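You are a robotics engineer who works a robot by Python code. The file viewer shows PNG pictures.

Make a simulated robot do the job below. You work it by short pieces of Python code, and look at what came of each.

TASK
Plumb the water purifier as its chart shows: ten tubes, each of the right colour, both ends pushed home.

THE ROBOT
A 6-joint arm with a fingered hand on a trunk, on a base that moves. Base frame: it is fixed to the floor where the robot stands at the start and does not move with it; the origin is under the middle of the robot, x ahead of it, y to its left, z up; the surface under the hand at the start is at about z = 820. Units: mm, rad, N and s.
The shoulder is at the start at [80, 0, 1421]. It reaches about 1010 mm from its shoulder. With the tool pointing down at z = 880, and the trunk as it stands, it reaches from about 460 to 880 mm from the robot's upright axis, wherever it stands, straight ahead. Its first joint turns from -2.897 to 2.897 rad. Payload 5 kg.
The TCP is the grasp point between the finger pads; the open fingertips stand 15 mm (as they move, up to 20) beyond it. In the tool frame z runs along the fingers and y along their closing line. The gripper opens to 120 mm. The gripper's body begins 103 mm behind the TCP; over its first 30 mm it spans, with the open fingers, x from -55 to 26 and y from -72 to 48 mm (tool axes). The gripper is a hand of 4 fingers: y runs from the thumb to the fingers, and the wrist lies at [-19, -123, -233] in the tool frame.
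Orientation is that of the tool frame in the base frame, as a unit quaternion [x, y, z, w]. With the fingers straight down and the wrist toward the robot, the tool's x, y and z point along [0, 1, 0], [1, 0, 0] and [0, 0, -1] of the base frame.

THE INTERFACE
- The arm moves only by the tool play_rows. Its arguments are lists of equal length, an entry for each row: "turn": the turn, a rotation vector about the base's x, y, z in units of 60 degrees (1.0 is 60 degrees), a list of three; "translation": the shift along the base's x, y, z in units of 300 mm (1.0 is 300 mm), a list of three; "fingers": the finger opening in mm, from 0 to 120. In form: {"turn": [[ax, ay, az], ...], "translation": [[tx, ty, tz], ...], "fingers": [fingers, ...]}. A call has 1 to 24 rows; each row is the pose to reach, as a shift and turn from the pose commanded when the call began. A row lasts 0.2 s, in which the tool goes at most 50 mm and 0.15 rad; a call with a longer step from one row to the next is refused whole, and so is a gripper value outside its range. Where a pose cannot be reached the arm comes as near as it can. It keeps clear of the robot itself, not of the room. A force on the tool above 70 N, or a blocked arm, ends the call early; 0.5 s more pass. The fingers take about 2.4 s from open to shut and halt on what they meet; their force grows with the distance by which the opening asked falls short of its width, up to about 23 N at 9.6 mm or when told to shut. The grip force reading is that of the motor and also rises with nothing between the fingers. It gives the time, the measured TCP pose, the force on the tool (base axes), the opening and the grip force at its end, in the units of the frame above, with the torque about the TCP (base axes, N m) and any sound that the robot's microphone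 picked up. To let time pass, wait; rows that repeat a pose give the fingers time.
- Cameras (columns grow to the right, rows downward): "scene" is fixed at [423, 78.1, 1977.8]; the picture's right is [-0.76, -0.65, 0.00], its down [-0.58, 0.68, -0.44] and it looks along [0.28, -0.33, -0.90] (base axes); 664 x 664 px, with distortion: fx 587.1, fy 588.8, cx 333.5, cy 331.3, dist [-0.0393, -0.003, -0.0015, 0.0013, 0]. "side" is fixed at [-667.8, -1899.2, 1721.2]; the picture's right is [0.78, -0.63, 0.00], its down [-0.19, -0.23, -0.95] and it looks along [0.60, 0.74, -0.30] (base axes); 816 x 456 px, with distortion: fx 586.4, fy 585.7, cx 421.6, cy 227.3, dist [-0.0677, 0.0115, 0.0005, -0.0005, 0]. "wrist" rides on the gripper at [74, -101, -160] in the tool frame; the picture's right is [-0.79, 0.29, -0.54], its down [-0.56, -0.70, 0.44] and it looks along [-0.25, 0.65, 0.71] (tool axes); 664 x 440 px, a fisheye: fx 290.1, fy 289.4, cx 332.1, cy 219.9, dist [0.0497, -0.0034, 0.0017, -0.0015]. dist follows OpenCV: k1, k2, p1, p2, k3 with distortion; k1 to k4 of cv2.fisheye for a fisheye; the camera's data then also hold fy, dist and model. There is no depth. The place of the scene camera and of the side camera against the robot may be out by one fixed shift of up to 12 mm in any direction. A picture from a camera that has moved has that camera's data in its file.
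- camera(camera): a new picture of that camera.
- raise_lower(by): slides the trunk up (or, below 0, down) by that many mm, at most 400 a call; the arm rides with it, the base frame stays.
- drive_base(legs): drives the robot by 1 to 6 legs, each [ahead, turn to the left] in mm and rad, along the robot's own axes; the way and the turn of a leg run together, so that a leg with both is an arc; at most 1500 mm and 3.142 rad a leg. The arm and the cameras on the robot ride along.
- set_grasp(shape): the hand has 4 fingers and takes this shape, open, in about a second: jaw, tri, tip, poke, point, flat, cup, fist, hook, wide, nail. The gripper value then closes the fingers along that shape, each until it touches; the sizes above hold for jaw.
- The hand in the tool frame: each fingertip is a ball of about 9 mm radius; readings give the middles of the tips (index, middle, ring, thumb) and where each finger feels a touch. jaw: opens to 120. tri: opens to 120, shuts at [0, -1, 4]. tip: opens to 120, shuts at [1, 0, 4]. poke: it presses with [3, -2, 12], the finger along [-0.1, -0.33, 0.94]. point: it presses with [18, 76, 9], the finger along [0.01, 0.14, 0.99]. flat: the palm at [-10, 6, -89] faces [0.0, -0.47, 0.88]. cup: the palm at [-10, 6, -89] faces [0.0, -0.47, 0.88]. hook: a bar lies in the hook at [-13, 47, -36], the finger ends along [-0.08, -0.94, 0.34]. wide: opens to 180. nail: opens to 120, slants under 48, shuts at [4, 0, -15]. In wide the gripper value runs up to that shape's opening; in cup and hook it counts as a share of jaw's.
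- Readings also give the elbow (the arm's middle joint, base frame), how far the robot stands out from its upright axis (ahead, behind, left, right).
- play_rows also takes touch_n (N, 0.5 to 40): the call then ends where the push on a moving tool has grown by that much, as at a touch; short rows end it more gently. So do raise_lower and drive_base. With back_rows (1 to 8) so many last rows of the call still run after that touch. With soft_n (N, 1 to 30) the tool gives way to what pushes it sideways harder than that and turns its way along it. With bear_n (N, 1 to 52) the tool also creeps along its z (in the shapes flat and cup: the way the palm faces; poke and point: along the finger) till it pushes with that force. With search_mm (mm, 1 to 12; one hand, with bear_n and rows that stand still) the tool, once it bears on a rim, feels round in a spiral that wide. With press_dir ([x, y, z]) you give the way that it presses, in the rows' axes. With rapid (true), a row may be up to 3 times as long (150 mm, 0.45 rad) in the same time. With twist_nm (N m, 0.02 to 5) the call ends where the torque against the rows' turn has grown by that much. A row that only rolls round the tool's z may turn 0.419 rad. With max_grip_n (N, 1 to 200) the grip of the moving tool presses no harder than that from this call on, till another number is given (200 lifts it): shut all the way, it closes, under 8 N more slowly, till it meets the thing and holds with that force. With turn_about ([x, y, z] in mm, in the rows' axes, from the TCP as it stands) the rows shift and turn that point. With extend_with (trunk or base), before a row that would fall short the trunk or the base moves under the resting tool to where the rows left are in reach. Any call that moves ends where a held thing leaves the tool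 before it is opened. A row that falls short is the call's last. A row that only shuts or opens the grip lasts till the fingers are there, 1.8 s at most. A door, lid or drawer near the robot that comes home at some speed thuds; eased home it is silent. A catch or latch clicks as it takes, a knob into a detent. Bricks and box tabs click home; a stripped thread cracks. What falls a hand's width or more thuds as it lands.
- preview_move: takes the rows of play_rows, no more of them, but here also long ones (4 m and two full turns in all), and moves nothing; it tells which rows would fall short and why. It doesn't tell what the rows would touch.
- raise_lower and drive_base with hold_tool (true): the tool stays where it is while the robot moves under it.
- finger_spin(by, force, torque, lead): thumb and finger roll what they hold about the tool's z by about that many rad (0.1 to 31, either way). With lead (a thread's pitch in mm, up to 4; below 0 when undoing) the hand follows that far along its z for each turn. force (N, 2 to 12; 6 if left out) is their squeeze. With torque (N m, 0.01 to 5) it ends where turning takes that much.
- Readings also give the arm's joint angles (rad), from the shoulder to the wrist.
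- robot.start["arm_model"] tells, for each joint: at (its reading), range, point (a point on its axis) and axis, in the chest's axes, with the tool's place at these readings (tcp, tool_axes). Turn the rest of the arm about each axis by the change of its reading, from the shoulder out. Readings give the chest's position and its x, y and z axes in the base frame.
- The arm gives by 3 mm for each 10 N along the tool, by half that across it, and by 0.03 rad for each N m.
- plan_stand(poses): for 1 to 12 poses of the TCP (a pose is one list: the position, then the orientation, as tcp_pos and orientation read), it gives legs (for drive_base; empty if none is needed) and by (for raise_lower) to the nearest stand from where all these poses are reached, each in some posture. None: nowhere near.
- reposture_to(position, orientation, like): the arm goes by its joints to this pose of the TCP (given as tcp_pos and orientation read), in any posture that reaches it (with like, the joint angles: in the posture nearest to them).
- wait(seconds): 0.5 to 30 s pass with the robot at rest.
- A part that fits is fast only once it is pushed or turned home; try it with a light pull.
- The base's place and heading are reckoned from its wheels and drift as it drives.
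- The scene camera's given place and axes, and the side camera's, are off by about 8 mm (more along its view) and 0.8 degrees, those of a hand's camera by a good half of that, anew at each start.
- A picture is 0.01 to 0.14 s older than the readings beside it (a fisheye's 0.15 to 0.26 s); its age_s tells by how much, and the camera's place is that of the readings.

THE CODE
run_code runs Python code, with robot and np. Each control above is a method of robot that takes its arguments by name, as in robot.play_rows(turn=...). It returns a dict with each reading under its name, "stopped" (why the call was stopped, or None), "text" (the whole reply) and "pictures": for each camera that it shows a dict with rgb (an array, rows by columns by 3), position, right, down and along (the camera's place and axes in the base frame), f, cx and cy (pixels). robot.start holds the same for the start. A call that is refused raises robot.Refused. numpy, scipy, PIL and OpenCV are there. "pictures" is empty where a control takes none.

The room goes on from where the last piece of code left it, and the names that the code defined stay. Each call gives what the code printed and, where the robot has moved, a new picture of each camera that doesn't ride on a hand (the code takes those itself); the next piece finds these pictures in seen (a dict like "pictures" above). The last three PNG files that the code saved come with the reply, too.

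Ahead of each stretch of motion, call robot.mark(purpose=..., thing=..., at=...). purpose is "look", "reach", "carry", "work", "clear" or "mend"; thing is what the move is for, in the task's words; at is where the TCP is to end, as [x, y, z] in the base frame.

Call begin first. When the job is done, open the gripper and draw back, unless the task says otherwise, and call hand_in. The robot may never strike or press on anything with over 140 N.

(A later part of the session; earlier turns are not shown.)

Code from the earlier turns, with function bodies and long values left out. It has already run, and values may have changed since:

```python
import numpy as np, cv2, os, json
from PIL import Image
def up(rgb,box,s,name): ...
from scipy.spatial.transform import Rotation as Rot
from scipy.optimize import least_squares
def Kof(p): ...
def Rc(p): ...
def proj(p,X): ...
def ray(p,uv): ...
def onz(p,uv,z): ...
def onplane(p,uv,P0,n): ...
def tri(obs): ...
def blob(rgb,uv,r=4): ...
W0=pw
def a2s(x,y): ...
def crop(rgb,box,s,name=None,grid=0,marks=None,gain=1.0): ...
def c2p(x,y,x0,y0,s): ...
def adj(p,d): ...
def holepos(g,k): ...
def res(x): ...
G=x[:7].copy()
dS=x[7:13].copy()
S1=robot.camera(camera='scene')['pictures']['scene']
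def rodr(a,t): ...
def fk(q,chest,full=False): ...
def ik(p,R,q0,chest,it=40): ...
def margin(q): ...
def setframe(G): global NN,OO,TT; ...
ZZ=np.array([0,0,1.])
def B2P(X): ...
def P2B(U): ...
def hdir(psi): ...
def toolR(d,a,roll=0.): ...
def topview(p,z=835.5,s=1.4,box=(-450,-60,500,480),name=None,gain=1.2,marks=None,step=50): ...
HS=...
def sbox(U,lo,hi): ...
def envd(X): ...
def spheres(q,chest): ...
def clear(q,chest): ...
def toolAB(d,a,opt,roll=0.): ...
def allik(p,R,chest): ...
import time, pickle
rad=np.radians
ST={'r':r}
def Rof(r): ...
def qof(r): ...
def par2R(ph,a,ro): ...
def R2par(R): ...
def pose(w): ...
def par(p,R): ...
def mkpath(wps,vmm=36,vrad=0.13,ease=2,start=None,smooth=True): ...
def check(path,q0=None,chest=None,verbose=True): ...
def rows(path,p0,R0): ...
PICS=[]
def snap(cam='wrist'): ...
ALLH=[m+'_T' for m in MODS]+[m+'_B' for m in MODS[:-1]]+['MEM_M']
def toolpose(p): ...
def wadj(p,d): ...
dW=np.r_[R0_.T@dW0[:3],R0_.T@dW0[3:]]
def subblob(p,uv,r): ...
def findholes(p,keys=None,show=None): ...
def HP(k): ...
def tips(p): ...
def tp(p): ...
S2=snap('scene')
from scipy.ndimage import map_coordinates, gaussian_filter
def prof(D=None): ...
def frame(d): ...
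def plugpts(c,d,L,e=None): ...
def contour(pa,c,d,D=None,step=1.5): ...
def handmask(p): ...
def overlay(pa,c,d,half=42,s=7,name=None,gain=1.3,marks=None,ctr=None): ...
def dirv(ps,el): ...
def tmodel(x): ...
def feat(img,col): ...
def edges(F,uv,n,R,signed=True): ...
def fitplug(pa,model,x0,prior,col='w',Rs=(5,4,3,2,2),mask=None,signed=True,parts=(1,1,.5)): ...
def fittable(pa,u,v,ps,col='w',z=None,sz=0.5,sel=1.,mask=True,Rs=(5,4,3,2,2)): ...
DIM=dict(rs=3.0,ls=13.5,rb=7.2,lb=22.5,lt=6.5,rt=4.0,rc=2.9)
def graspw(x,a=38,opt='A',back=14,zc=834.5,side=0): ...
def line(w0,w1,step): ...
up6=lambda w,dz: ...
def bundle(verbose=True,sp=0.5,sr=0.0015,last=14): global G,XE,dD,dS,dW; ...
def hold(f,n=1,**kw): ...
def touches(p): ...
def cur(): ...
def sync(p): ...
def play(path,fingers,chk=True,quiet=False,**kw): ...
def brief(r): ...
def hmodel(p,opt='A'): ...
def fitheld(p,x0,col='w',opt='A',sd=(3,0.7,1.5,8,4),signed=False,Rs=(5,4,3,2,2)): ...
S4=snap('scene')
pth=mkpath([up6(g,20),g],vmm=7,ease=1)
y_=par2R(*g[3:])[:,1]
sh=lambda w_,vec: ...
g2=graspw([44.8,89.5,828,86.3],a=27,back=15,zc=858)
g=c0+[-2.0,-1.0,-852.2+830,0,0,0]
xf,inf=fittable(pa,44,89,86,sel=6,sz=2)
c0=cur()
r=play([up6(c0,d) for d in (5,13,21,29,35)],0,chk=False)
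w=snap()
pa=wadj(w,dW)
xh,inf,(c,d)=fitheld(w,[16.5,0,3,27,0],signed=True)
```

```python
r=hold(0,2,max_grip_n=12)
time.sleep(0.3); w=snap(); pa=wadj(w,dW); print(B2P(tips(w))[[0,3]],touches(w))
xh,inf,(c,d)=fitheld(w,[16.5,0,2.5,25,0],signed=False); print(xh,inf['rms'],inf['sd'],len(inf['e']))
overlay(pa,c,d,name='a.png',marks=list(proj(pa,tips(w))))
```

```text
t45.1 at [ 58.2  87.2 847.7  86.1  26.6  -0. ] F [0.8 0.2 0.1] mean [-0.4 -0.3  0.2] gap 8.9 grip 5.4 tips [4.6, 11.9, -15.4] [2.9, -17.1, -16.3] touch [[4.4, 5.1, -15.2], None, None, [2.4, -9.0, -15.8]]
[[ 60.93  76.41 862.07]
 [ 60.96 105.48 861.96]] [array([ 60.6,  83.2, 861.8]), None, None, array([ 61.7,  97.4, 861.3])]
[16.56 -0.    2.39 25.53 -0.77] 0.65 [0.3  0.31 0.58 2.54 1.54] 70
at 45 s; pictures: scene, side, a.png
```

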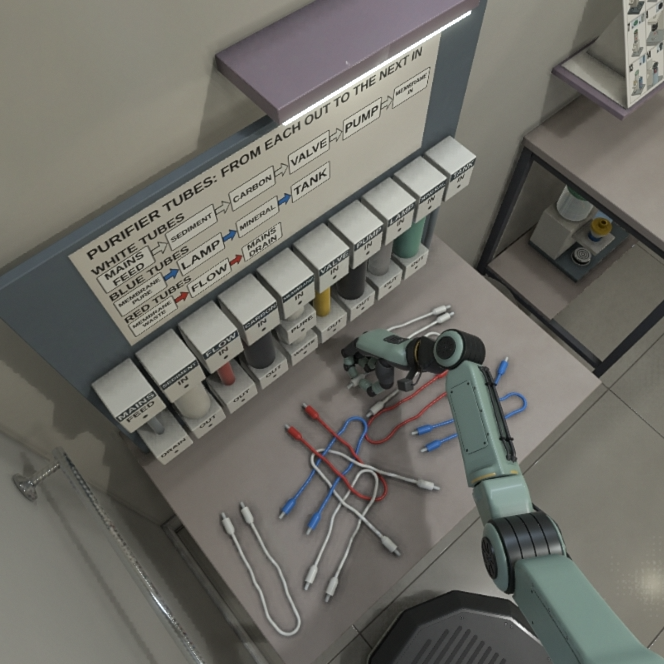

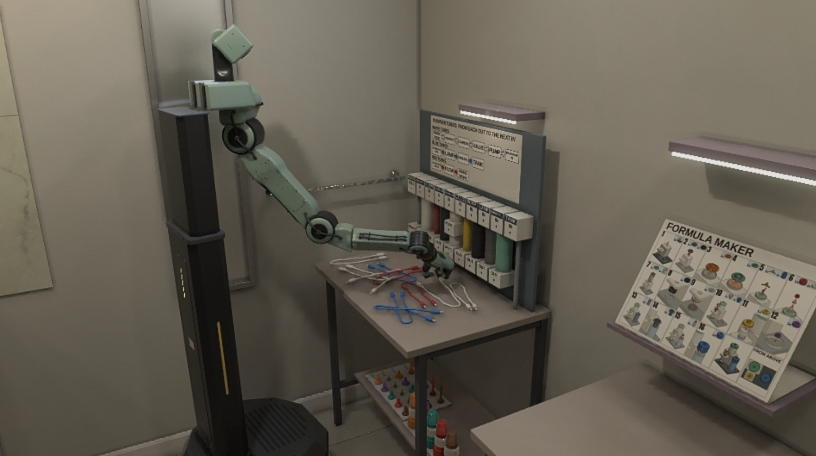

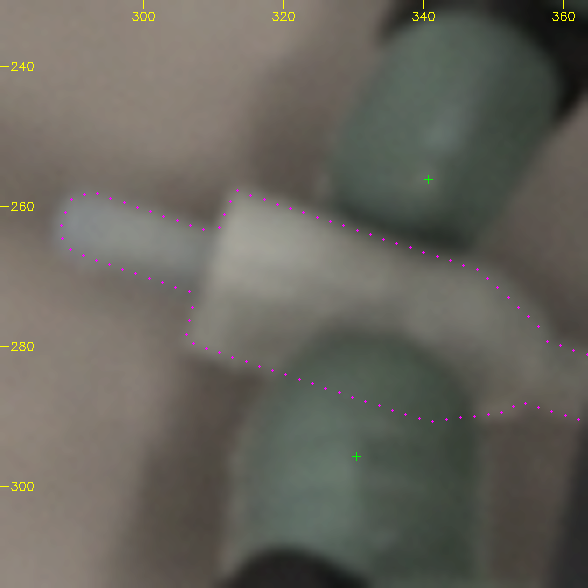

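```python
S5=snap('scene'); D5=snap('side'); t_,R_=tp(w)
def cube(c,h,Rm): return np.array([c+Rm.T@(np.array([a,b,cc])*h) for a in(-1,1) for b in(-1,1) for cc in(-1,1)])
ims=[]
for p,dd,pw_ in ((S4,dS,PICS[-7]),(S1,dS,W0),(S2,dS,PICS[1]),(S5,dS,w)):
    if p is S4: pw_=[q for q in PICS if q['r']['time']==29.4][0]
    pa_=adj(p,dd); c=pw_['position']-12*Rc(pw_)[2]; m=proj(pa_,np.r_[cube(c,np.array([11,11,11]),Rc(pw_)),[pw_['position']]]); cc=m[:8].mean(0)
    ims.append(crop(p['rgb'],(int(cc[0])-22,int(cc[1])-22,int(cc[0])+22,int(cc[1])+22),8,gain=1.6,marks=[tuple(q) for q in m[:8]]+[(*m[8],(255,0,0))]))
Image.fromarray(np.hstack(ims)).save('a.png')
def faceview(p,v=None,s=3,box=(-350,820,430,1180),name=None,gain=1.2,step=20,marks=None):
    u0,z0,u1,z1=box; v=B2P(HP('MEM_B'))[1] if v is None else v
    uu,zz=np.meshgrid(u0+np.arange(int((u1-u0)*s))/s,z1-np.arange(int((z1-z0)*s))/s)
    px=proj(p,P2B(np.stack([uu,np.full_like(uu,v),zz],-1)).reshape(-1,3)).reshape(*uu.shape,2).astype(np.float32)
    im=np.clip(cv2.remap(p['rgb'],px[...,0],px[...,1],cv2.INTER_CUBIC)*gain,0,255).astype(np.uint8)
    for u in range(int(np.ceil(u0/step))*step,int(u1),step): cv2.putText(im,str(u),(int((u-u0)*s)-12,12),0,0.35,(255,255,0),1)
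    for z in range(int(np.ceil(z0/step))*step,int(z1),step): cv2.putText(im,'-'+str(z),(0,int((z1-z)*s)+4),0,0.35,(255,255,0),1)
    if marks is not None:
        for m in marks: cv2.drawMarker(im,(int(round((m[0]-u0)*s)),int(round((z1-m[1])*s))),(0,255,0),cv2.MARKER_CROSS,9,1)
    if name: Image.fromarray(im).save(name)
    return im
faceview(wadj(W0,dW),box=(-60,860,260,1180),s=2.5,name='b.png')
print({k:B2P(HP(k)).round(1) for k in ('MAINS_B','MEM_B','MEM_M','PUMP_B','TANK_T')})
```

```text
{'MAINS_B': array([-304.7,   -8.4,  909.7]), 'MEM_B': array([  3.3,  -7.6, 909.7]), 'MEM_M': array([   3.3,   -7.6, 1009.6]), 'PUMP_B': array([157.3,  -7.2, 909.7]), 'TANK_T': array([ 388.3,   -6.6, 1110. ])}
at 45 s; pictures: a.png, b.png
```

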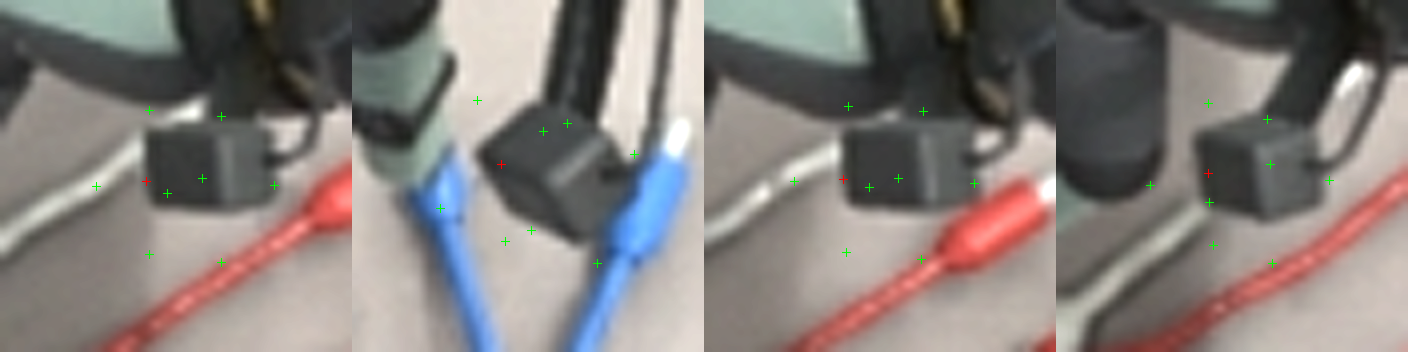

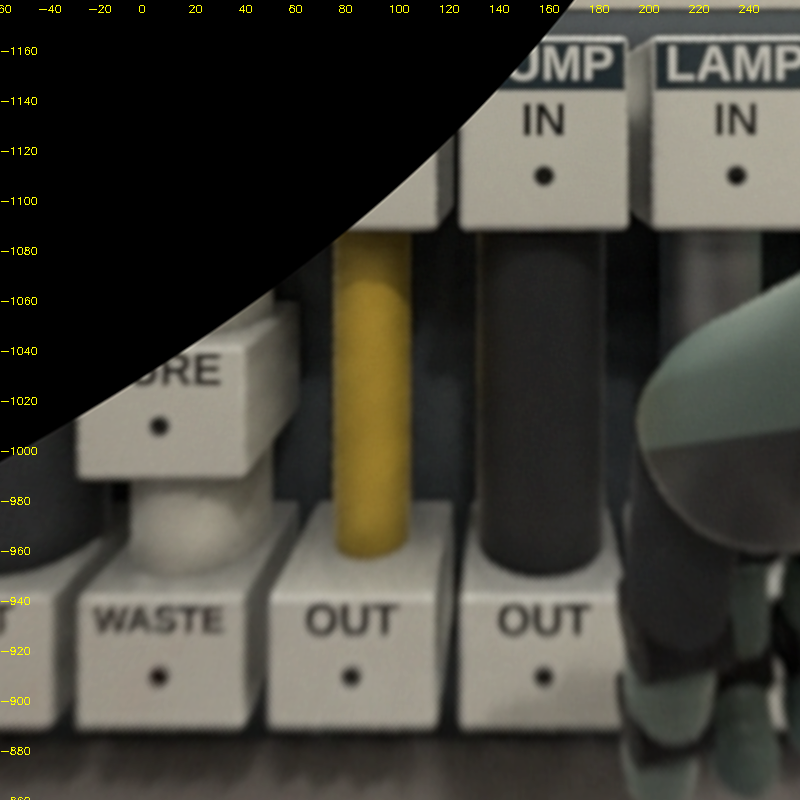

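```python
HS[0]=[74,-104,-166,15]; HS[1]=[45,-90,-175,10]
def nin(): return np.array([np.cos(G[2]),np.sin(G[2]),0])
def heldtool(p,x,opt='A'):
    c,d=hmodel(p,opt)(x); t,R=tp(p); return R.T@(c-t),R.T@d
def inspose(key,ct,dt,gap,pitch=0.,roll=0.,opt='A',off=np.zeros(3)):
    # tool pose with plug tip 'gap' mm before the hole
    n=nin(); e1,_=frame(n); D=rodr(e1,rad(pitch))@n
    a=np.arctan2(dt[2],abs(dt[0])); R0=toolAB(D,a,opt,rad(roll))
    v=np.cross(R0@dt,D); s=np.linalg.norm(v); R=(rodr(v/s,np.arcsin(s)) if s>1e-9 else np.eye(3))@R0
    tip=HP(key)-gap*n+off
    return par(tip-R@(ct+DIM['ls']*dt),R)
xh[2]=1.2
ct,dt=heldtool(w,xh); print(ct,dt)
tg=inspose('PUMP_B',ct,dt,12); print(tg)
sync(w)
pth=mkpath([[80,105,890,70,26,0],[tg[0]-10,75,tg[2]+3,10,26,0],tg+[0,15,0,0,0,0],tg],vmm=22,vrad=0.11)
r=play(pth,0)
time.sleep(0.3); w=snap(); pa=wadj(w,dW); print(findholes(w)); print(par(*tp(w)))
crop(w['rgb'],(0,0,664,440),2,'b.png',gain=1.2)
xh2,inf,(c,d)=fitheld(w,xh,signed=False); print(xh2,inf['rms'],inf['sd'],len(inf['e']))
overlay(pa,c,d,name='a.png',marks=list(proj(pa,np.r_[tips(w),[HP('PUMP_B')]])),half=50)
```

```text
[18.18 -2.82 -7.63] [ 0.9  -0.01  0.43]
[159.84  31.78 894.98  -0.93  25.53   0.  ]
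rows 17 ik True margin (np.float64(0.83), 4, 0) clear (np.float64(19.9), (0, 'front'), 16) dq 0.15 q_end [ 0.47  0.58  1.09 -0.56 -1.13  1.53]
t49.1 at [158.3  31.9 897.5  -1.   25.5   0.2] F [-0.5 -0.2  0.1] gap 6.8 grip 4.7 tips [5.7, 11.2, -13.9] [3.3, -16.0, -17.3] touch [[1.4, 4.6, -9.8], None, None, [4.0, -8.8, -12.2]]
{}
[161.1   32.5  897.94  -0.7   25.72   0.15]
[16.85 -0.45  2.35 25.29 -0.28] 1.06 [0.53 0.31 0.62 2.82 1.5 ] 80
at 49 s; pictures: scene, side, b.png, a.png
```

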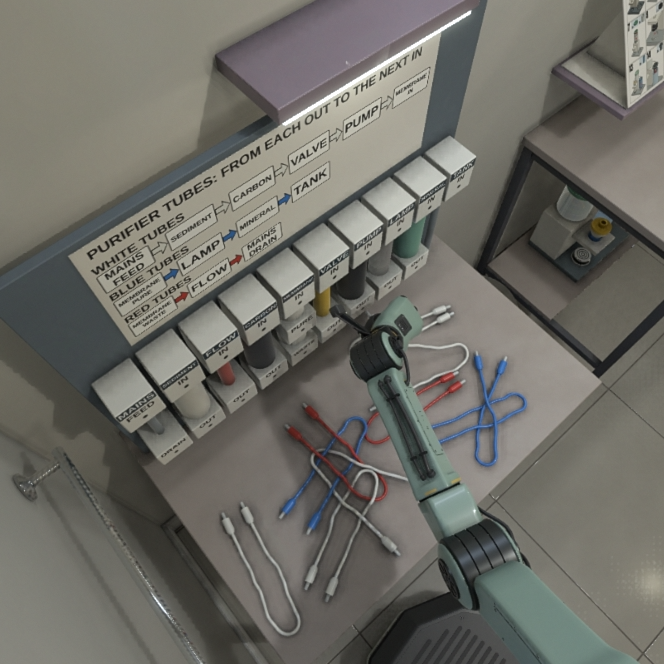

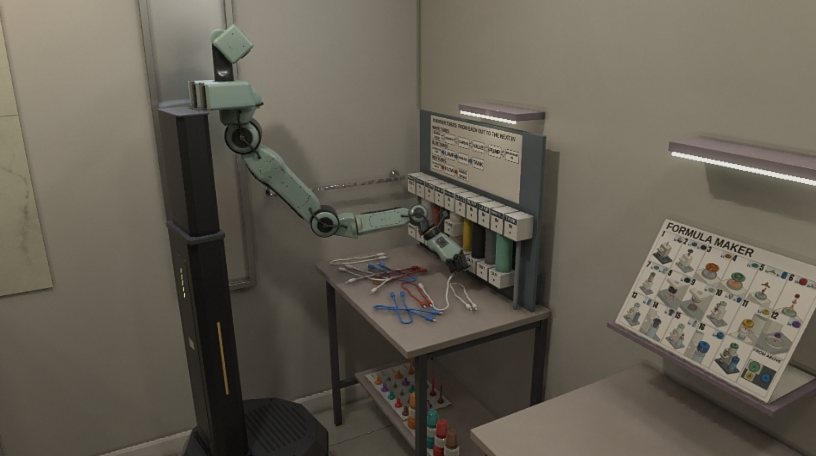

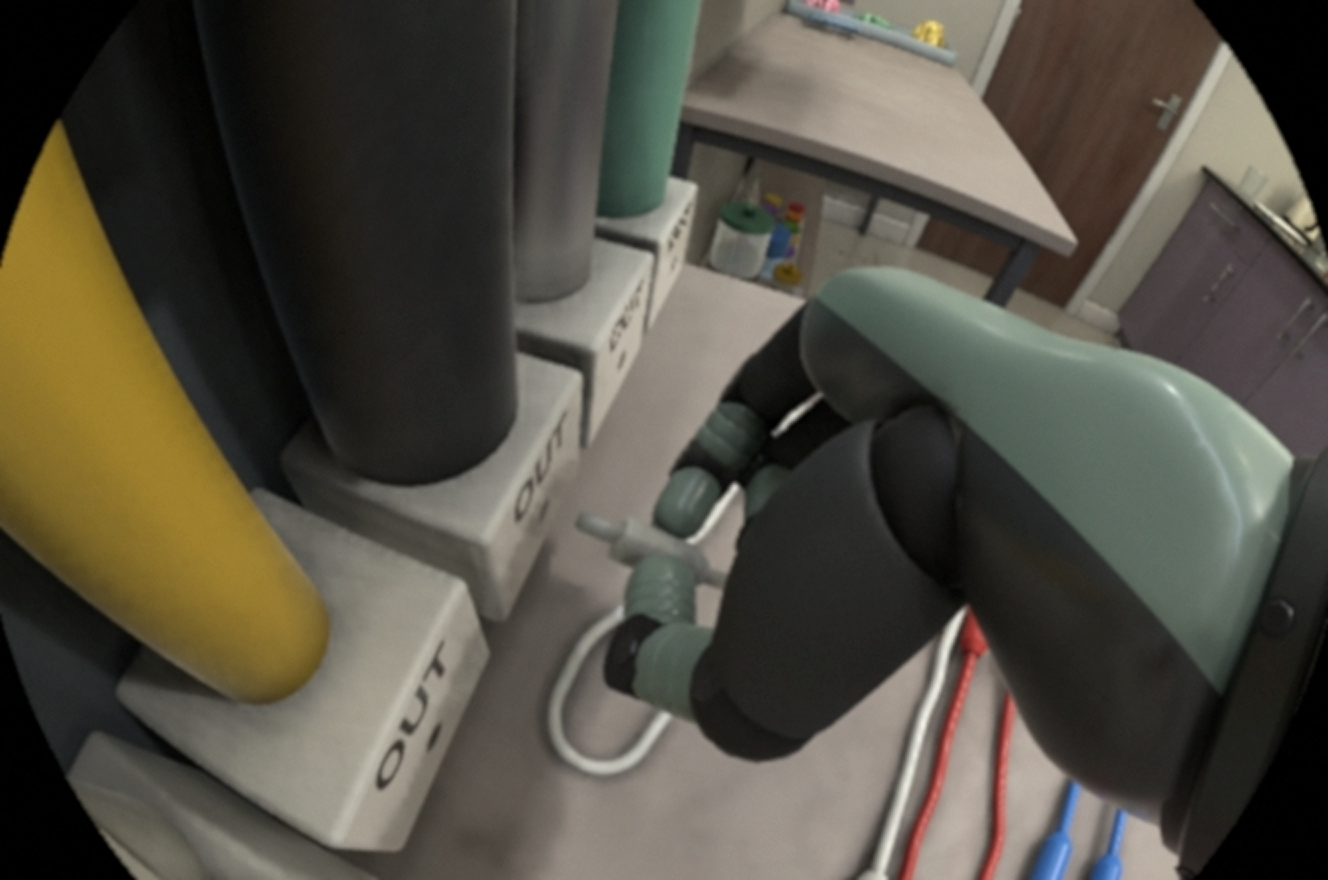

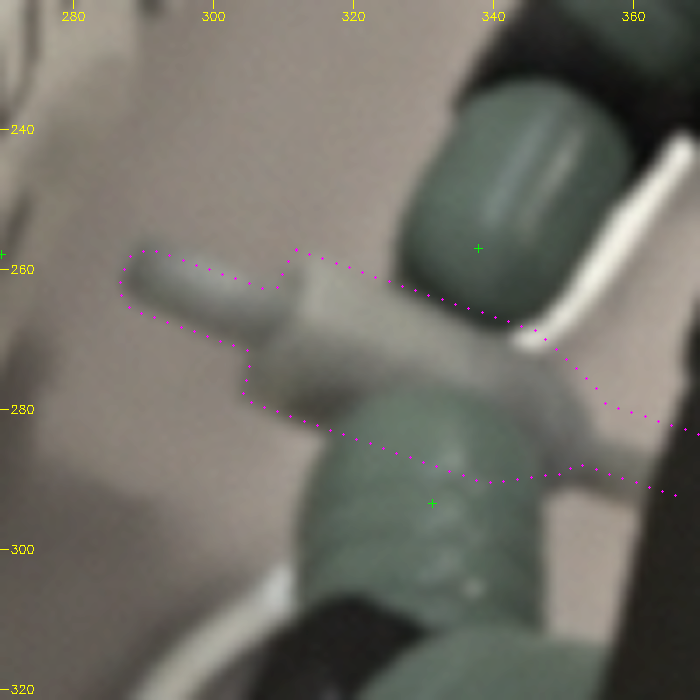

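```python
def snapn(n=6,cam='wrist'):
    ps=[robot.camera(camera=cam)['pictures'][cam] for i in range(n)]
    p=dict(ps[-1]); p['rgb']=np.mean([q['rgb'].astype(float) for q in ps],0); p['r']={k:v for k,v in ST['r'].items() if k!='pictures'}
    p['var']=np.std([q['rgb'].astype(float) for q in ps],0).mean(); p['posvar']=np.std([q['position'] for q in ps],0)
    if cam=='wrist': PICS.append(p)
    return p
w=snapn(); print(w['var'],w['posvar'],par(*tp(w))); pa=wadj(w,dW)
im=gaussian_filter(w['rgb'].astype(float),(0.6,0.6,0)); ch=(im[...,1]-im[...,0])/(im.sum(-1)+30)
chv=np.repeat(np.clip(128+(ch+0.015)*4000,0,255)[...,None],3,2)
Image.fromarray(np.hstack([crop(w['rgb'],(260,225,370,315),6,gain=1.7,grid=10),crop(chv,(260,225,370,315),6,grid=10)])).save('a.png')
faceview(pa,box=(30,870,360,960),s=4,name='b.png',marks=[B2P(HP(k))[[0,2]] for k in ALLH],gain=1.5)
D6=snapn(6,'side'); crop(D6['rgb'],(425,235,495,305),10,'c.png',gain=1.8)
```

```text
3.3500578010292807 [0. 0. 0.] [161.14  32.56 897.95  -0.69  25.72   0.14]
at 52 s; pictures: a.png, b.png, c.png
```

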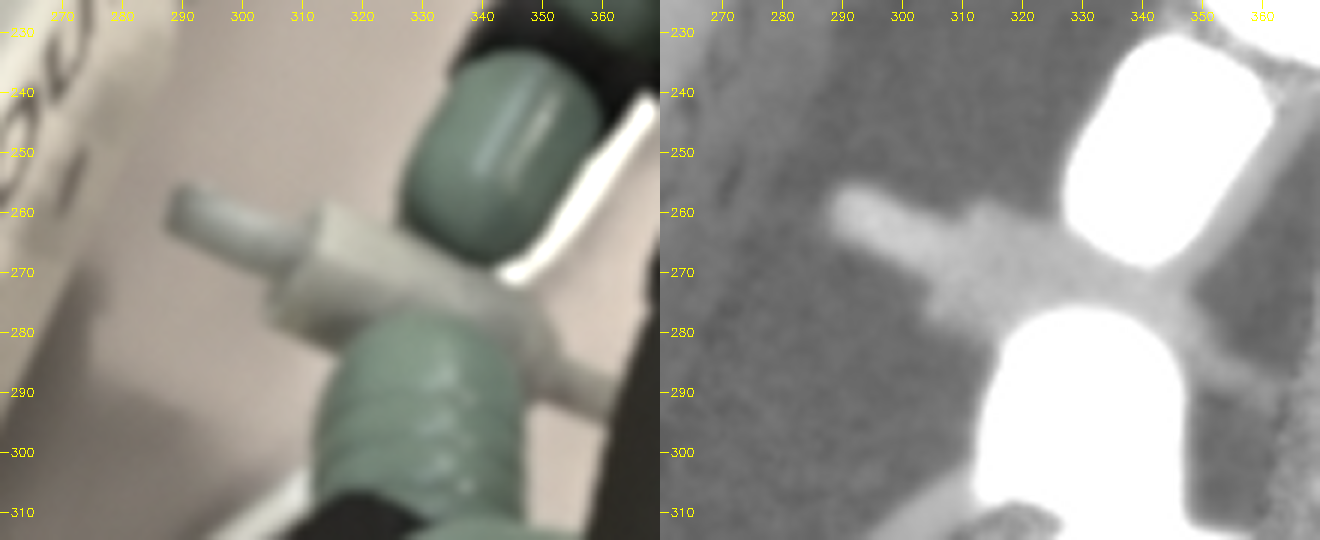

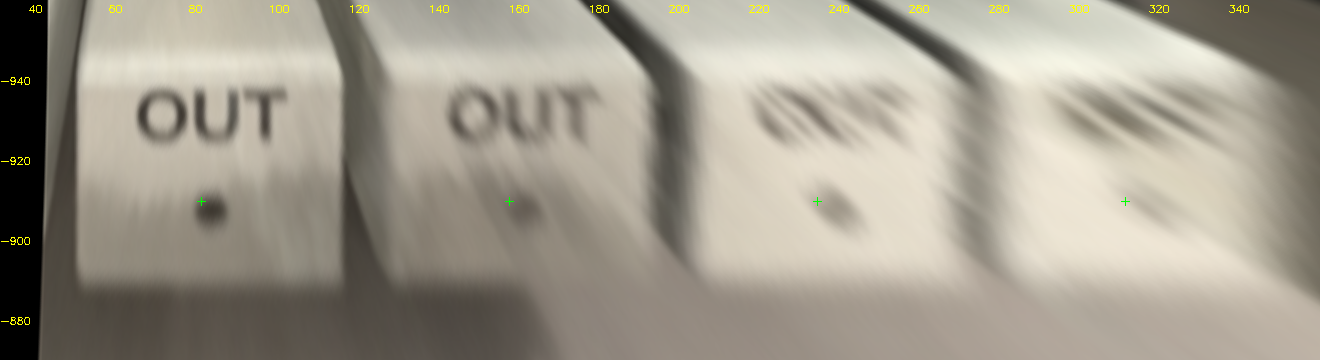

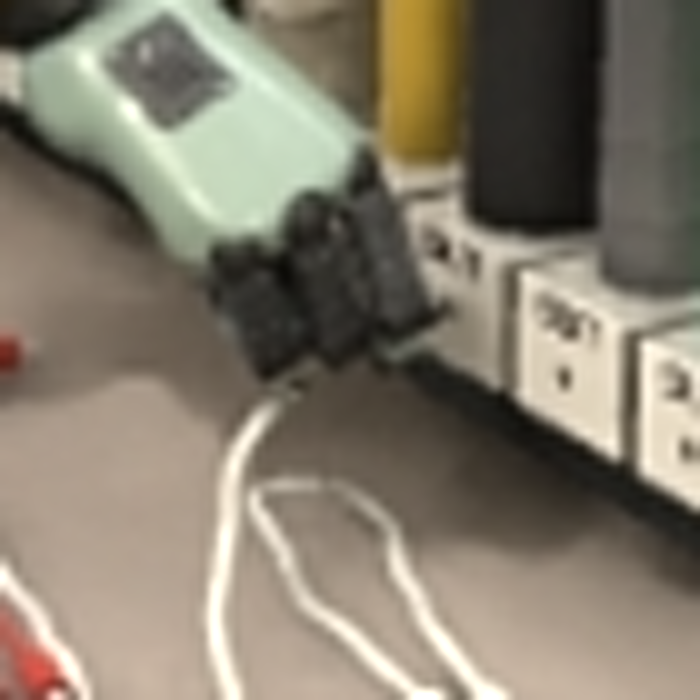

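```python
def feat(img,col):
    s=img.sum(-1)+30
    if col=='r': return (img[...,0]-img[...,1])/s*400
    if col=='b': return (img[...,2]-img[...,0])/s*400
    if col=='g': return np.clip((img[...,1]-img[...,0])/s,-0.04,0.012)*2000
    return img.mean(-1)
def fitplug(pa,model,x0,prior,col='w',Rs=(5,4,3,2,2),mask=None,signed=True,parts=(1,1,.5),stem='w'):
    img=gaussian_filter(pa['rgb'].astype(float),(0.5,0.5,0)); x=np.array(x0,float); Fw=feat(img,stem); Fc=feat(img,col)
    for R in Rs:
        c,d=model(x); L,n,part=contour(pa,c,d); uv=proj(pa,plugpts(c,d,L))
        keep=np.ones(len(uv),bool)
        if mask is not None: keep=map_coordinates(mask.astype(float),[uv[:,1],uv[:,0]],order=0,mode='nearest')<0.5
        L,n,part,uv=L[keep],n[keep],part[keep],uv[keep]
        off,g=edges(Fw,uv,n,R,signed)
        if col!=stem:
            o2,g2=edges(Fc,uv,n,R); off=np.where(part>0,o2,off); g=np.where(part>0,g2,g)
        tgt=uv+off[:,None]*n; wt=np.clip((g-5)/20,0,1)*np.array(parts)[part]; rw=np.ones(len(wt))
        for it in range(3):
            f=lambda x:np.r_[rw*wt*((proj(pa,plugpts(*model(x),L))-tgt)*n).sum(1)/1.0,prior(x)]
            sol=least_squares(f,x); x=sol.x
            e=((proj(pa,plugpts(*model(x),L))-tgt)*n).sum(1); rw=1/np.sqrt(1+(e/(0.7 if R<=3 else 1.5))**2)
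    return x,dict(L=L,n=n,part=part,tgt=tgt,e=e,wt=wt,rms=round(float(np.sqrt((wt*np.minimum(e*e,4)).sum()/(wt.sum()+1e-9))),2),sd=np.sqrt(np.diag(np.linalg.pinv(sol.jac.T@sol.jac))),W=round(float(wt.sum()),0))
def handmask(p,dil=5):
    rgb=gaussian_filter(p['rgb'].astype(float),(0.7,0.7,0)); R,Gc,B=rgb[...,0],rgb[...,1],rgb[...,2]
    m=((Gc>R*1.08)&(Gc>B*1.02))|(rgb.max(2)<55)
    m=cv2.morphologyEx(m.astype(np.uint8),cv2.MORPH_OPEN,np.ones((7,7),np.uint8))
    return cv2.dilate(m,np.ones((dil,dil),np.uint8))>0
def fitheld(p,x0,col='g',opt='A',sd=(3,0.7,2,10,3),Rs=(5,4,3,2,2),xi=None):
    pa=wadj(p,dW); f=hmodel(p,opt); x0=np.array(x0,float)
    x,inf=fitplug(pa,f,x0 if xi is None else xi,lambda x:1.5*(x-x0)/np.array(sd),col=col,stem='g',mask=handmask(p),Rs=Rs,parts=(1,1,.3))
    return x,inf,f(x)
def findholes2(p,keys=None,s=4,R=14):
    pa=wadj(p,dW); out={}; rep={}; g=p['rgb'].astype(np.float32).mean(2); hm=handmask(p); t=np.cross(nin(),ZZ)
    for k in (keys or ALLH):
        if k in DONE: continue
        X=HP(k); d=X-pa['position']; dist=np.linalg.norm(d)
        if d@pa['along']<0.3*dist or d@nin()<0.12*dist or dist>450: continue
        a=np.arange(-R*s,R*s+1)/s; uu,zz=np.meshgrid(a,a); PX=proj(pa,(X+uu[...,None]*t+zz[...,None]*ZZ).reshape(-1,3))
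        if PX[:,0].min()<2 or PX[:,1].min()<2 or PX[:,0].max()>661 or PX[:,1].max()>437: continue
        V=map_coordinates(g,[PX[:,1],PX[:,0]],order=3).reshape(uu.shape); c=np.zeros(2)
        Sm=gaussian_filter(V,2.5*s)/gaussian_filter(V,6*s); Sm[np.hypot(uu,zz)>7]=9; j=np.unravel_index(Sm.argmin(),Sm.shape); c=np.array([uu[j],zz[j]])
        for it in range(3):
            rr=np.hypot(uu-c[0],zz-c[1]); ring=(rr>6.5)&(rr<9); A=np.c_[np.ones(ring.sum()),uu[ring],zz[ring]]; co=np.linalg.lstsq(A,V[ring],rcond=None)[0]
            bg=co[0]+co[1]*uu+co[2]*zz; Dk=1-V/bg; con=Dk[rr<3].mean(); m=np.clip(Dk/max(con,1e-3)-0.3,0,0.6)*(rr<6.5)
            if m.sum()==0: break
            c=np.array([(m*uu).sum(),(m*zz).sum()])/m.sum()
        sdv=(V[ring]/bg[ring]).std()
        if con>0.15 and sdv<0.25*con and co[0]>55 and np.hypot(*c)<7.5:
            out[k]=proj(pa,X+c[0]*t+c[1]*ZZ)[0]; rep[k]=(c.round(1).tolist(),round(float(con),2))
    p['holes']=out; return rep
DONE={}
print(findholes2(w))
for xi in ([16.5,0,3,20,0],[16.5,0,5,10,0]):
    xh2,inf,(c,d)=fitheld(w,[16.5,0,4,20,0],xi=xi); print(xh2,inf['rms'],inf['sd'],inf['W'])
overlay(pa,c,d,name='a.png',marks=list(proj(pa,np.r_[tips(w),[HP('PUMP_B')]])),half=50,gain=1.6)
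```

```text
{'VALVE_B': ([2.3, -1.5], 0.51), 'PUMP_B': ([2.6, -0.4], 0.24), 'LAMP_B': ([2.1, 0.5], 0.25)}
[16.62 -0.06  4.8  18.51  0.88] 0.5 [0.42 0.41 0.79 2.87 1.62] 41.0
[16.35 -0.1   4.88 16.71  0.06] 0.46 [0.5  0.41 0.78 3.08 1.66] 41.0
at 52 s; pictures: a.png
```

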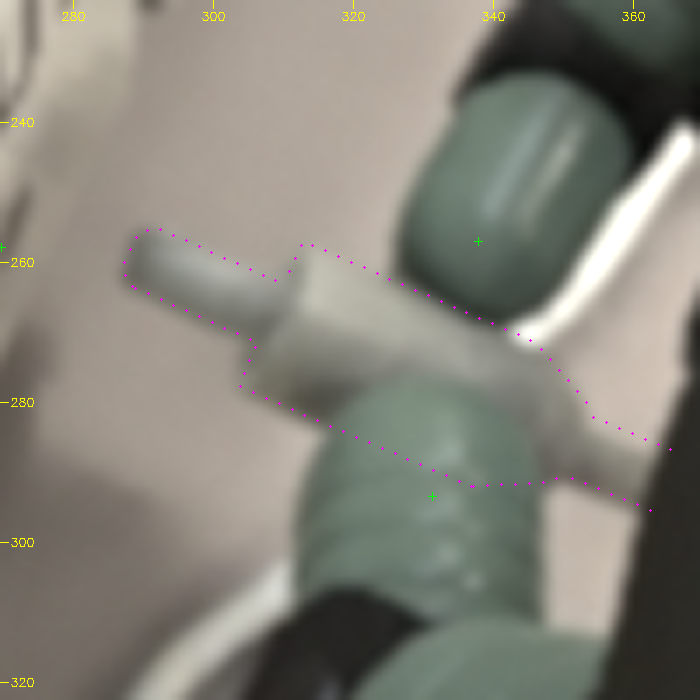

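```python
xp,inf,_=fitheld(PICS[-2],[16.5,0,4,20,0],xi=xh2); print(xp,inf['rms'])
bundle(sp=0.8,sr=0.0025)
print(findholes2(w))
def relcam(p,sp=0.8,sr=0.0025,sig=0.3):
    # camera pose refined by the holes seen in this picture
    pa=wadj(p,dW); h=p['holes']
    if not h: return pa,np.zeros(6)
    X=np.array([HP(k) for k in h]); U=np.array(list(h.values()))
    s=least_squares(lambda e:np.r_[((proj(adj(pa,e),X)-U)/sig).ravel(),e/[sp,sp,sp,sr,sr,sr]],np.zeros(6),loss='soft_l1',f_scale=2)
    return adj(pa,s.x),s.x
def truetool(p):
    pa,e=relcam(p); t,R=tp(p); Re=Rot.from_rotvec(e[3:]).as_matrix(); c0=wadj(p,dW)['position']
    return c0+e[:3]+Re@(t-c0),Re@R
xh2,inf,(c,d)=fitheld(w,[16.5,0,4.5,17,0]); print(xh2,inf['rms'])
ct,dt=heldtool(w,xh2); t_,R_=truetool(w); print(par(t_,R_),cur())
tipw=t_+R_@(ct+DIM['ls']*dt); print('tip',B2P(tipw),'hole',B2P(HP('PUMP_B')),'dir',(R_@dt)@TT*57.3,(R_@dt)[2]*57.3)
```

```text
[16.86 -0.03  4.44 17.95  0.13] 0.66
cost 49.07073490281687 355 G [ 770.68 -262.22   -0.16   77.03  909.71 1009.67 1109.98] -0.1613 sd [0.82 0.72 0.   0.23 0.71 0.77 0.92] MEM_B in panel frame [  3.36  -7.51 909.71]
dS [-11.25  -3.94  -5.66  -0.56  -0.5   -0.43] dD [-8.5  -4.42  9.24 -0.55  0.24  0.13]
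dW [-4.76  8.5   5.3   0.39 -0.03  0.08] sd [0.68 0.74 0.79 0.12 0.06 0.16]
pic errs rms [0.55 0.75 0.43 0.1  0.08 0.05]
{'VALVE_B': ([2.2, -1.2], 0.5), 'PUMP_B': ([2.3, -0.1], 0.24), 'LAMP_B': ([1.8, 0.7], 0.25)}
[16.21 -0.06  5.11 15.67 -0.25] 0.42
[159.    32.4  897.65  -0.78  25.74   0.29] [159.84  31.78 894.98  -0.93  25.53   0.  ]
tip [156.87   4.66 913.89] hole [157.42  -7.11 909.71] dir 0.5651840139828068 10.025551185909269
at 52 s; pictures: none, as the robot has not moved
```

```python
CR=[9,28,12,27,28,16,28,21,28,9]
def envd(X):
    U=B2P(X); u0=3.4; vf=-7.5
    cyl=np.min([np.hypot(U[...,0]-(u0+77.03*(i-4)),U[...,1]-(vf-33))-CR[i] for i in range(10)],0); cyl=np.maximum(cyl,U[...,2]-1165)
    front=np.minimum.reduce([sbox(U,[-340,-130,888],[347,vf,940]),sbox(U,[-340,-130,1088],[423,vf,1166]),sbox(U,[-31,-130,988],[38,vf,1040]),cyl])
    return np.stack([sbox(U,[-378,-130,0],[452,424,819.5]),front,sbox(U,[-380,-300,800],[444,-71,1500]),sbox(U,[10,-300,1460],[415,-26,1502]),
        U[...,0]+497,np.hypot(U[...,0]+428,U[...,2]-1137)-14],-1)
def check(path,q0=None,chest=None,verbose=True,cmin=1.0):
    q=qof(ST['r']) if q0 is None else q0; ch=np.array(ST['r']['chest position']) if chest is None else chest
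    worst=(1e9,); mm=(1e9,); okall=True; dq=0
    for i,w in enumerate(path):
        q1,ok=ik(*pose(w),q,ch); okall&=ok; dq=max(dq,np.abs(q1-q).max()); q=q1
        c=clear(q,ch); m=margin(q)
        if c[0]<worst[0]: worst=(round(float(c[0]),1),c[1],i)
        if m.min()<mm[0]: mm=(round(float(m.min()),2),int(m.argmin()),i)
    if verbose: print(f'rows {len(path)} ik {okall} margin {mm} clear {worst} dq {dq:.2f} q_end {q}')
    return okall and mm[0]>0.03 and worst[0]>cmin and dq<0.6, q
robot.mark(purpose="work",thing="white tube's plug into PUMP OUT",at=(HP('PUMP_B')-8*NN).tolist())
ST['cmd']=par(t_,R_)
check([inspose('PUMP_B',ct,dt,-14,pitch=3,roll=-3)])
tg=inspose('PUMP_B',ct,dt,2.5,pitch=3,roll=-3); print(tg)
r=play(mkpath([tg],vmm=5,vrad=0.04,ease=1),0)
time.sleep(0.25); w=snapn(3); print(findholes2(w))
def report(w,key,x0,col='g',name='a.png',opt='A',sd=(3,0.7,2,10,3),gain=1.6):
    global xh,ct,dt,t_,R_
    xh,inf,(c,d)=fitheld(w,x0,col=col,opt=opt,sd=sd); ct,dt=heldtool(w,xh,opt); t_,R_=truetool(w)
    tipw=t_+R_@(ct+DIM['ls']*dt); D=R_@dt
    print('held',xh,inf['rms'],inf['W'],'| tip-hole (u,v,z)',(B2P(tipw)-B2P(HP(key))).round(1),'yaw,pitch',round(D@np.cross(nin(),ZZ)*57.3,1),round(D[2]*57.3,1))
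    pa=wadj(w,dW); pr,_=relcam(w); th=np.linspace(0,6.28,12,endpoint=False); tt=np.cross(nin(),ZZ)
    ring=proj(pr,HP(key)+4*np.outer(np.cos(th),tt)+4*np.outer(np.sin(th),ZZ))
    im=overlay(pa,c,d,half=45,s=6,gain=gain,marks=list(proj(pa,tips(w)[[0,3]])),ctr=proj(pa,c)[0]); m=np.round(proj(pa,c)[0]).astype(int)
    for q in ring: cv2.circle(im,tuple(np.round((q-m+45+.5)*6-.5).astype(int).tolist()),1,(0,255,255),-1)
    if name: Image.fromarray(im).save(name)
    return im
report(w,'PUMP_B',xh2);
```

```text
rows 1 ik True margin (0.81, 2, 0) clear (0.5, (0, 'front'), 0) dq 0.27 q_end [ 0.43  0.73  0.84 -0.65 -1.15  1.56]
[160.37  24.92 897.16  -0.56  18.69  -2.98]
rows 5 ik True margin (0.82, 4, 4) clear (6.2, (0, 'front'), 4) dq 0.04 q_end [ 0.44  0.67  0.96 -0.64 -1.18  1.52]
t53.2 at [161.6  23.5 897.6  -0.8  18.6  -2.9] F [ 0.5  0.7 -0.5] gap 6.9 grip 4.9 tips [5.7, 11.2, -13.9] [3.4, -15.7, -15.3] touch [[1.3, 4.7, -9.0], None, None, [4.3, -9.0, -12.5]]
{}
held [15.24 -0.05  5.48 12.84  0.56] 0.62 37.0 | tip-hole (u,v,z) [ 3.4  2.6 -0.2] yaw,pitch 0.7 5.9
at 53 s; pictures: scene, side, a.png
```

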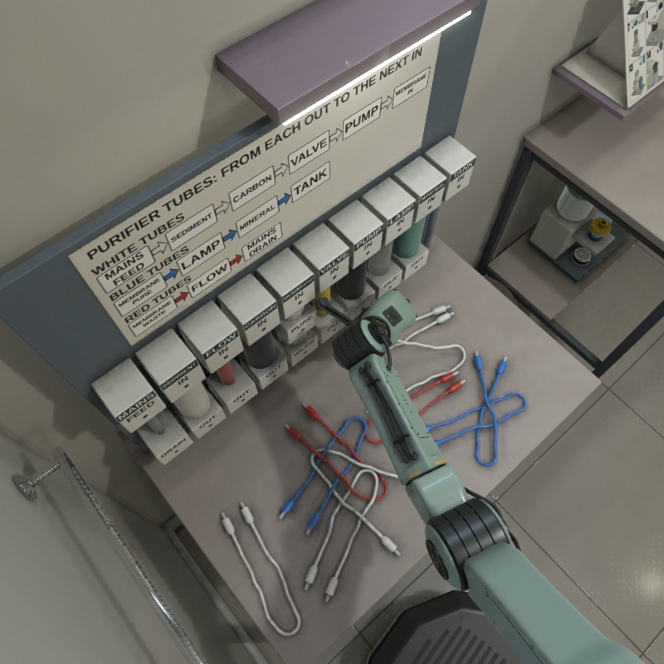

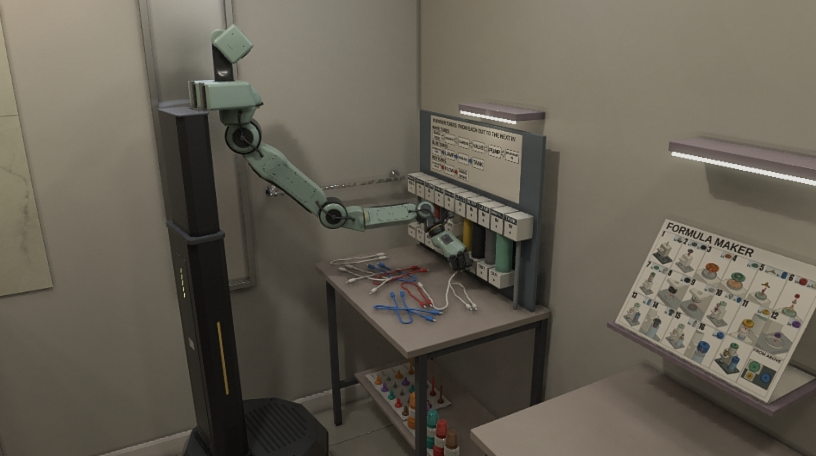

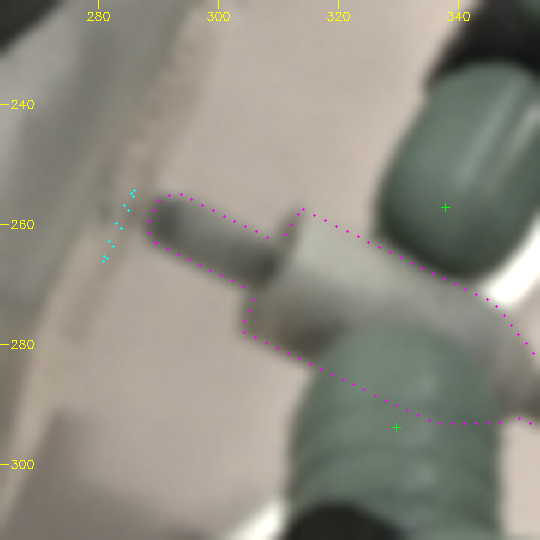

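```python
BW=33.3; BZ=(-20.6,30.0); BD=66
def blocklines(keys,n=10):
    L=[]; t=np.cross(nin(),ZZ); nn=nin()
    for k in keys:
        X=HP(k); z0,z1=BZ if not k.endswith('_T') else (-20.6,55)
        P=lambda a,dep,z:X+a*t+dep*nn+z*ZZ
        for nm,A,B in (('TL',P(-BW,3,z1),P(-BW,60,z1)),('TR',P(BW,3,z1),P(BW,60,z1)),('TF',P(-BW+3,0,z1),P(BW-3,0,z1)),('FL',P(-BW,0,z0+3),P(-BW,0,z1-3)),('FR',P(BW,0,z0+3),P(BW,0,z1-3)),('BF',P(-BW+3,0,z0),P(BW-3,0,z0)),('BL',P(-BW,3,z0),P(-BW,60,z0))):
            L.append((k,nm,np.linspace(A,B,n)))
    return L
def drawblocks(pa,keys,box,s,name=None,gain=1.4):
    im=crop(pa['rgb'],box,s,gain=gain,grid=20)
    for k,nm,P in blocklines(keys,14):
        for q in proj(pa,P): cv2.circle(im,tuple(np.round((q-box[:2]+.5)*s-.5).astype(int).tolist()),1,(255,0,0),-1)
    if name: Image.fromarray(im).save(name)
    return im
wprev=[p for p in PICS if len(p.get('holes',{}))==3][-1]
ks=['MEM_B','VALVE_B','PUMP_B','LAMP_B','MIN_B']
Image.fromarray(np.hstack([drawblocks(relcam(wprev)[0],ks,np.array([110,70,360,440]),3),drawblocks(wadj(w,dW),ks,np.array([130,70,380,440]),3)])).save('a.png')
```

```text
at 53 s; pictures: a.png
```

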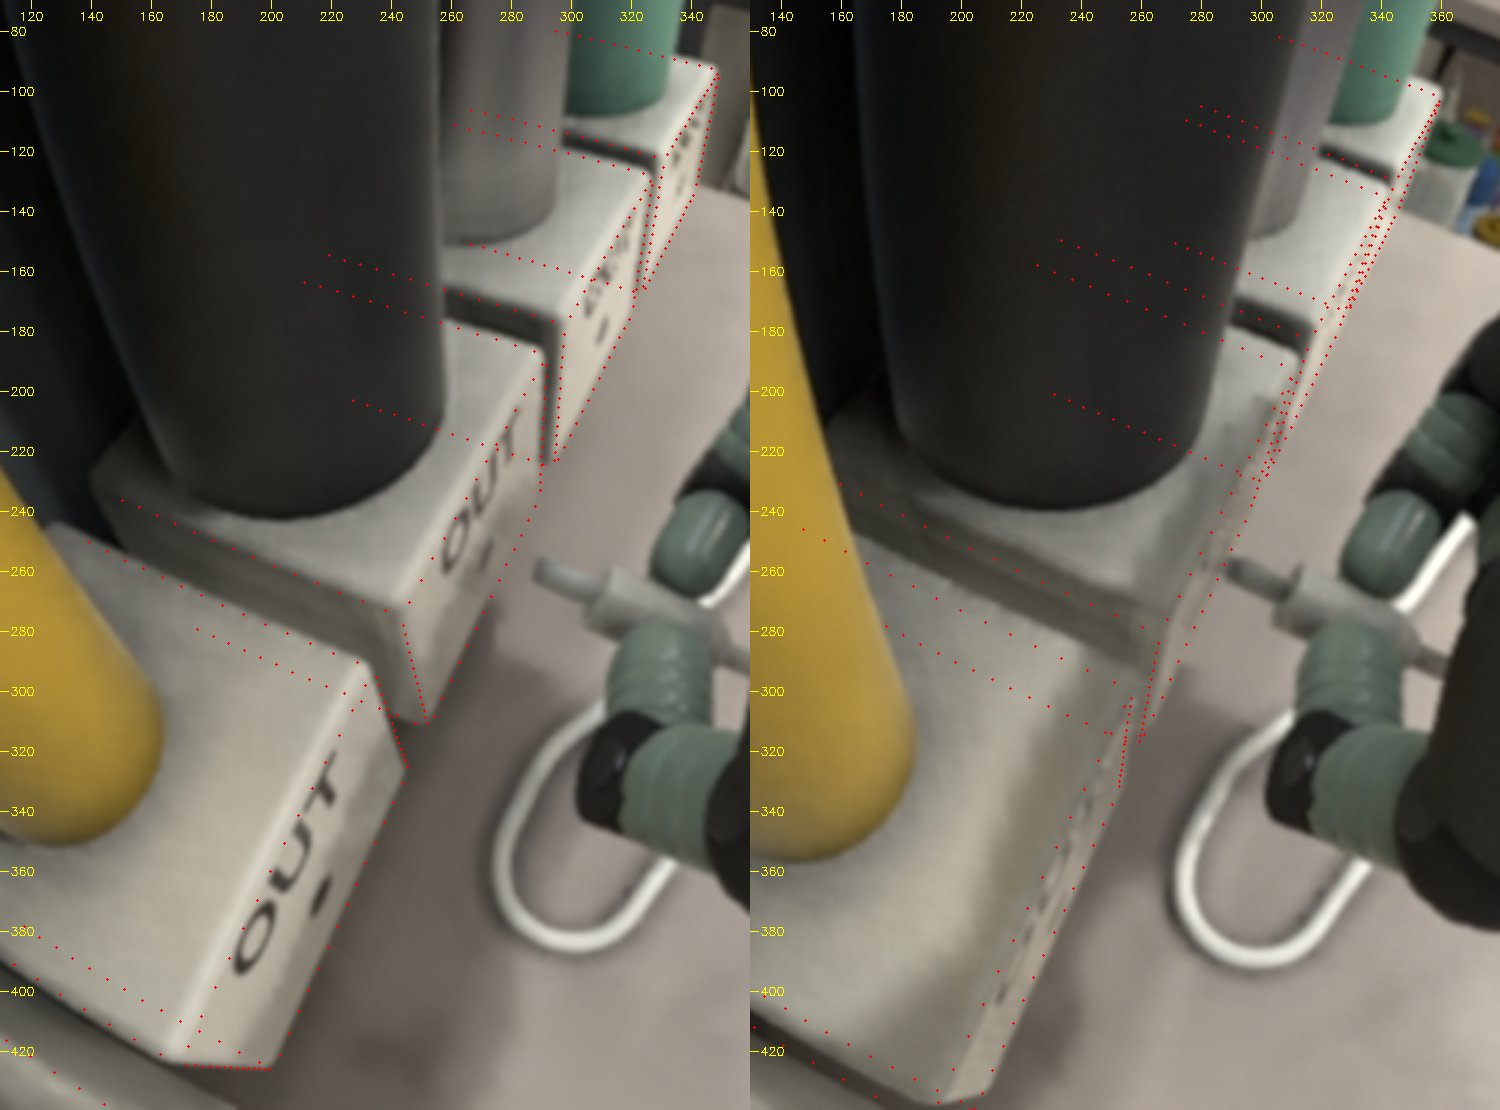

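```python
def visible(pa,X):
    # occlusion by cylinders and blocks, by marching
    c=pa['position']; d=c-X; l=np.linalg.norm(d,axis=1); s=np.arange(4,260,3.)
    P=X[:,None]+np.minimum(s[None,:],l[:,None]-12)[...,None]*(d/l[:,None])[:,None]; U=B2P(P); u0=3.4; vf=-7.3
    i=np.clip(np.round((U[...,0]-u0)/77.03)+4,0,9).astype(int); du=U[...,0]-(u0+77.03*(i-4)); z=U[...,2]
    cyl=(np.hypot(du,U[...,1]-(vf-33))<np.array(CR)[i]+2)&(z>940.5)&(z<1090)
    blk=(np.abs(du)<32.5)&(U[...,1]<vf-0.7)&(((z>890)&(z<938.7)&(i<9))|((z>1090)&(z<1164))|((z>990)&(z<1038.7)&(i==4)))
    return ~(cyl|blk).any(1)
def edgeobs(pa,R=6,names=('TL','TR','BF','FL','FR')):
    F=gaussian_filter(pa['rgb'].astype(float).mean(2),0.5); Lg=np.log(F+15)*120; hm=handmask(pa,9); X=[];N=[];nm_=[]
    keys=[k for k in ALLH if np.linalg.norm(HP(k)-pa['position'])<380]
    for k,nm,P in blocklines(keys,10):
        if nm not in names: continue
        ctr=HP(k)+(30*nin()+ZZ*(BZ[1] if not k.endswith('_T') else 55) if nm in('TL','TR') else 0)
        d=P[0]-pa['position']
        if nm in ('TL','TR') and d[2]>-15: continue
        if nm in ('FL','FR') and d@nin()<0.25*np.linalg.norm(d): continue
        if nm=='FL' and d@TT>0 or nm=='FR' and d@TT<0: continue
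        if nm=='BF' and (d[2]>-15 or d@nin()<4): continue
        uv=proj(pa,P); tg=np.gradient(uv,axis=0); n=np.c_[tg[:,1],-tg[:,0]]; n/=np.linalg.norm(n,axis=1)[:,None]
        inn=proj(pa,P+0.05*(ctr-P-((ctr-P)@(P[-1]-P[0]))[:,None]*(P[-1]-P[0])/np.sum((P[-1]-P[0])**2)))-uv; n*=-np.sign((inn*n).sum(1))[:,None]
        ok=(uv[:,0]>10)&(uv[:,0]<654)&(uv[:,1]>10)&(uv[:,1]<430)&(np.hypot(uv[:,0]-332,uv[:,1]-220)<315)&((P-pa['position'])@pa['along']>30)
        if not ok.any(): continue
        ok&=visible(pa,P)
        # hand occlusion
        ok&=~(map_coordinates(HANDPOLY,[uv[:,1],uv[:,0]],order=0,mode='nearest')>0)
        X+=list(P[ok]); N+=list(n[ok]); nm_+=[nm]*ok.sum()
    X=np.array(X); N=np.array(N)
    if len(X)==0: return None
    uv=proj(pa,X); off,g=edges(Lg,uv,N,R); return X,N,uv+off[:,None]*N,np.clip((g-8)/25,0,1),np.array(nm_),off
HANDPOLY=np.zeros((440,664),np.uint8)
cv2.fillPoly(HANDPOLY,[np.array([[283,250],[320,235],[335,200],[365,165],[405,128],[470,125],[600,175],[664,215],[664,440],[560,440],[480,310],[400,390],[345,385],[295,345],[300,290]])],1)
EB={}
def relcam(p,sp=1.3,sr=0.003,sig=0.35,verbose=False):
    pa=wadj(p,dW); h=p.get('holes',{}); e=np.zeros(6)
    XH=np.array([HP(k) for k in h]).reshape(-1,3); U=np.array(list(h.values())).reshape(-1,2)
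    fh=lambda e:np.r_[((proj(adj(pa,e),XH)-U)/sig).ravel() if len(XH) else [],e/[sp,sp,sp,sr,sr,sr]]
    if len(XH): e=least_squares(fh,e,loss='soft_l1',f_scale=2).x
    for R in ((3,2) if len(XH)>=2 else (7,4,2)):
        ob=edgeobs(adj(pa,e),R)
        if ob is None: break
        X,N,T,wt,nm,off=ob; b=np.array([EB.get(k,0) for k in nm]); rw=np.ones(len(wt))
        for it in range(3):
            s=least_squares(lambda e:np.r_[rw*wt*(((T-proj(adj(pa,e),X))*N).sum(1)-b)/1.0,fh(e)],e); e=s.x
            er=((T-proj(adj(pa,e),X))*N).sum(1)-b; rw=1/np.sqrt(1+(er/(0.6 if R<=3 else 2))**2)
        if verbose and R==2: print('edges',{k:(round(float(np.average(er[nm==k]+b[nm==k],weights=(wt*rw)[nm==k]+1e-6)),2),int(wt[nm==k].sum())) for k in set(nm)},'e',e*[1,1,1,57,57,57],'sd',np.sqrt(np.diag(np.linalg.inv(s.jac.T@s.jac)))[:3])
    return adj(pa,e),e
for p in (W0,PICS[1],PICS[2],wprev,w): relcam(p,verbose=True)
print(par(*truetool(wprev)),par(*truetool(w)),cur())
report(w,'PUMP_B',xh2);
```

```text
edges {np.str_('TR'): (0.34, 13), np.str_('FL'): (0.29, 26), np.str_('BF'): (0.42, 50), np.str_('TL'): (0.67, 20), np.str_('FR'): (0.3, 14)} e [-0.27 -0.19  0.26 -0.01 -0.03  0.03] sd [0.43 0.55 0.55]
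edges {np.str_('TR'): (0.59, 37), np.str_('FL'): (-0.26, 48), np.str_('BF'): (0.46, 44), np.str_('TL'): (0.39, 52), np.str_('FR'): (-0.58, 5)} e [ 0.46 -0.18 -0.68  0.12  0.08  0.06] sd [0.31 0.27 0.47]
edges {np.str_('TR'): (0.73, 33), np.str_('FL'): (-0.34, 40), np.str_('BF'): (0.44, 50), np.str_('TL'): (0.26, 47), np.str_('FR'): (-0.1, 26)} e [-0.28 -0.01  0.56 -0.08  0.04 -0.01] sd [0.25 0.25 0.51]
edges {np.str_('TR'): (1.17, 18), np.str_('BF'): (-0.54, 22), np.str_('TL'): (0.16, 21)} e [ 1.11  1.84 -1.22 -0.03  0.13 -0.12] sd [0.47 0.35 0.42]
edges {np.str_('TR'): (0.56, 10), np.str_('BF'): (-0.06, 11), np.str_('TL'): (0.18, 17)} e [ 1.09  1.76 -2.45  0.07 -0.02 -0.02] sd [0.51 0.34 0.43]
[159.29  32.33 896.79  -0.81  25.6    0.09] [161.1   23.83 894.26  -0.59  18.73  -2.94] [160.37  24.92 897.16  -0.56  18.69  -2.98]
held [15.24 -0.05  5.48 12.84  0.56] 0.62 37.0 | tip-hole (u,v,z) [ 1.3  1.9 -2.8] yaw,pitch 0.7 5.9
at 53 s; pictures: a.png
```

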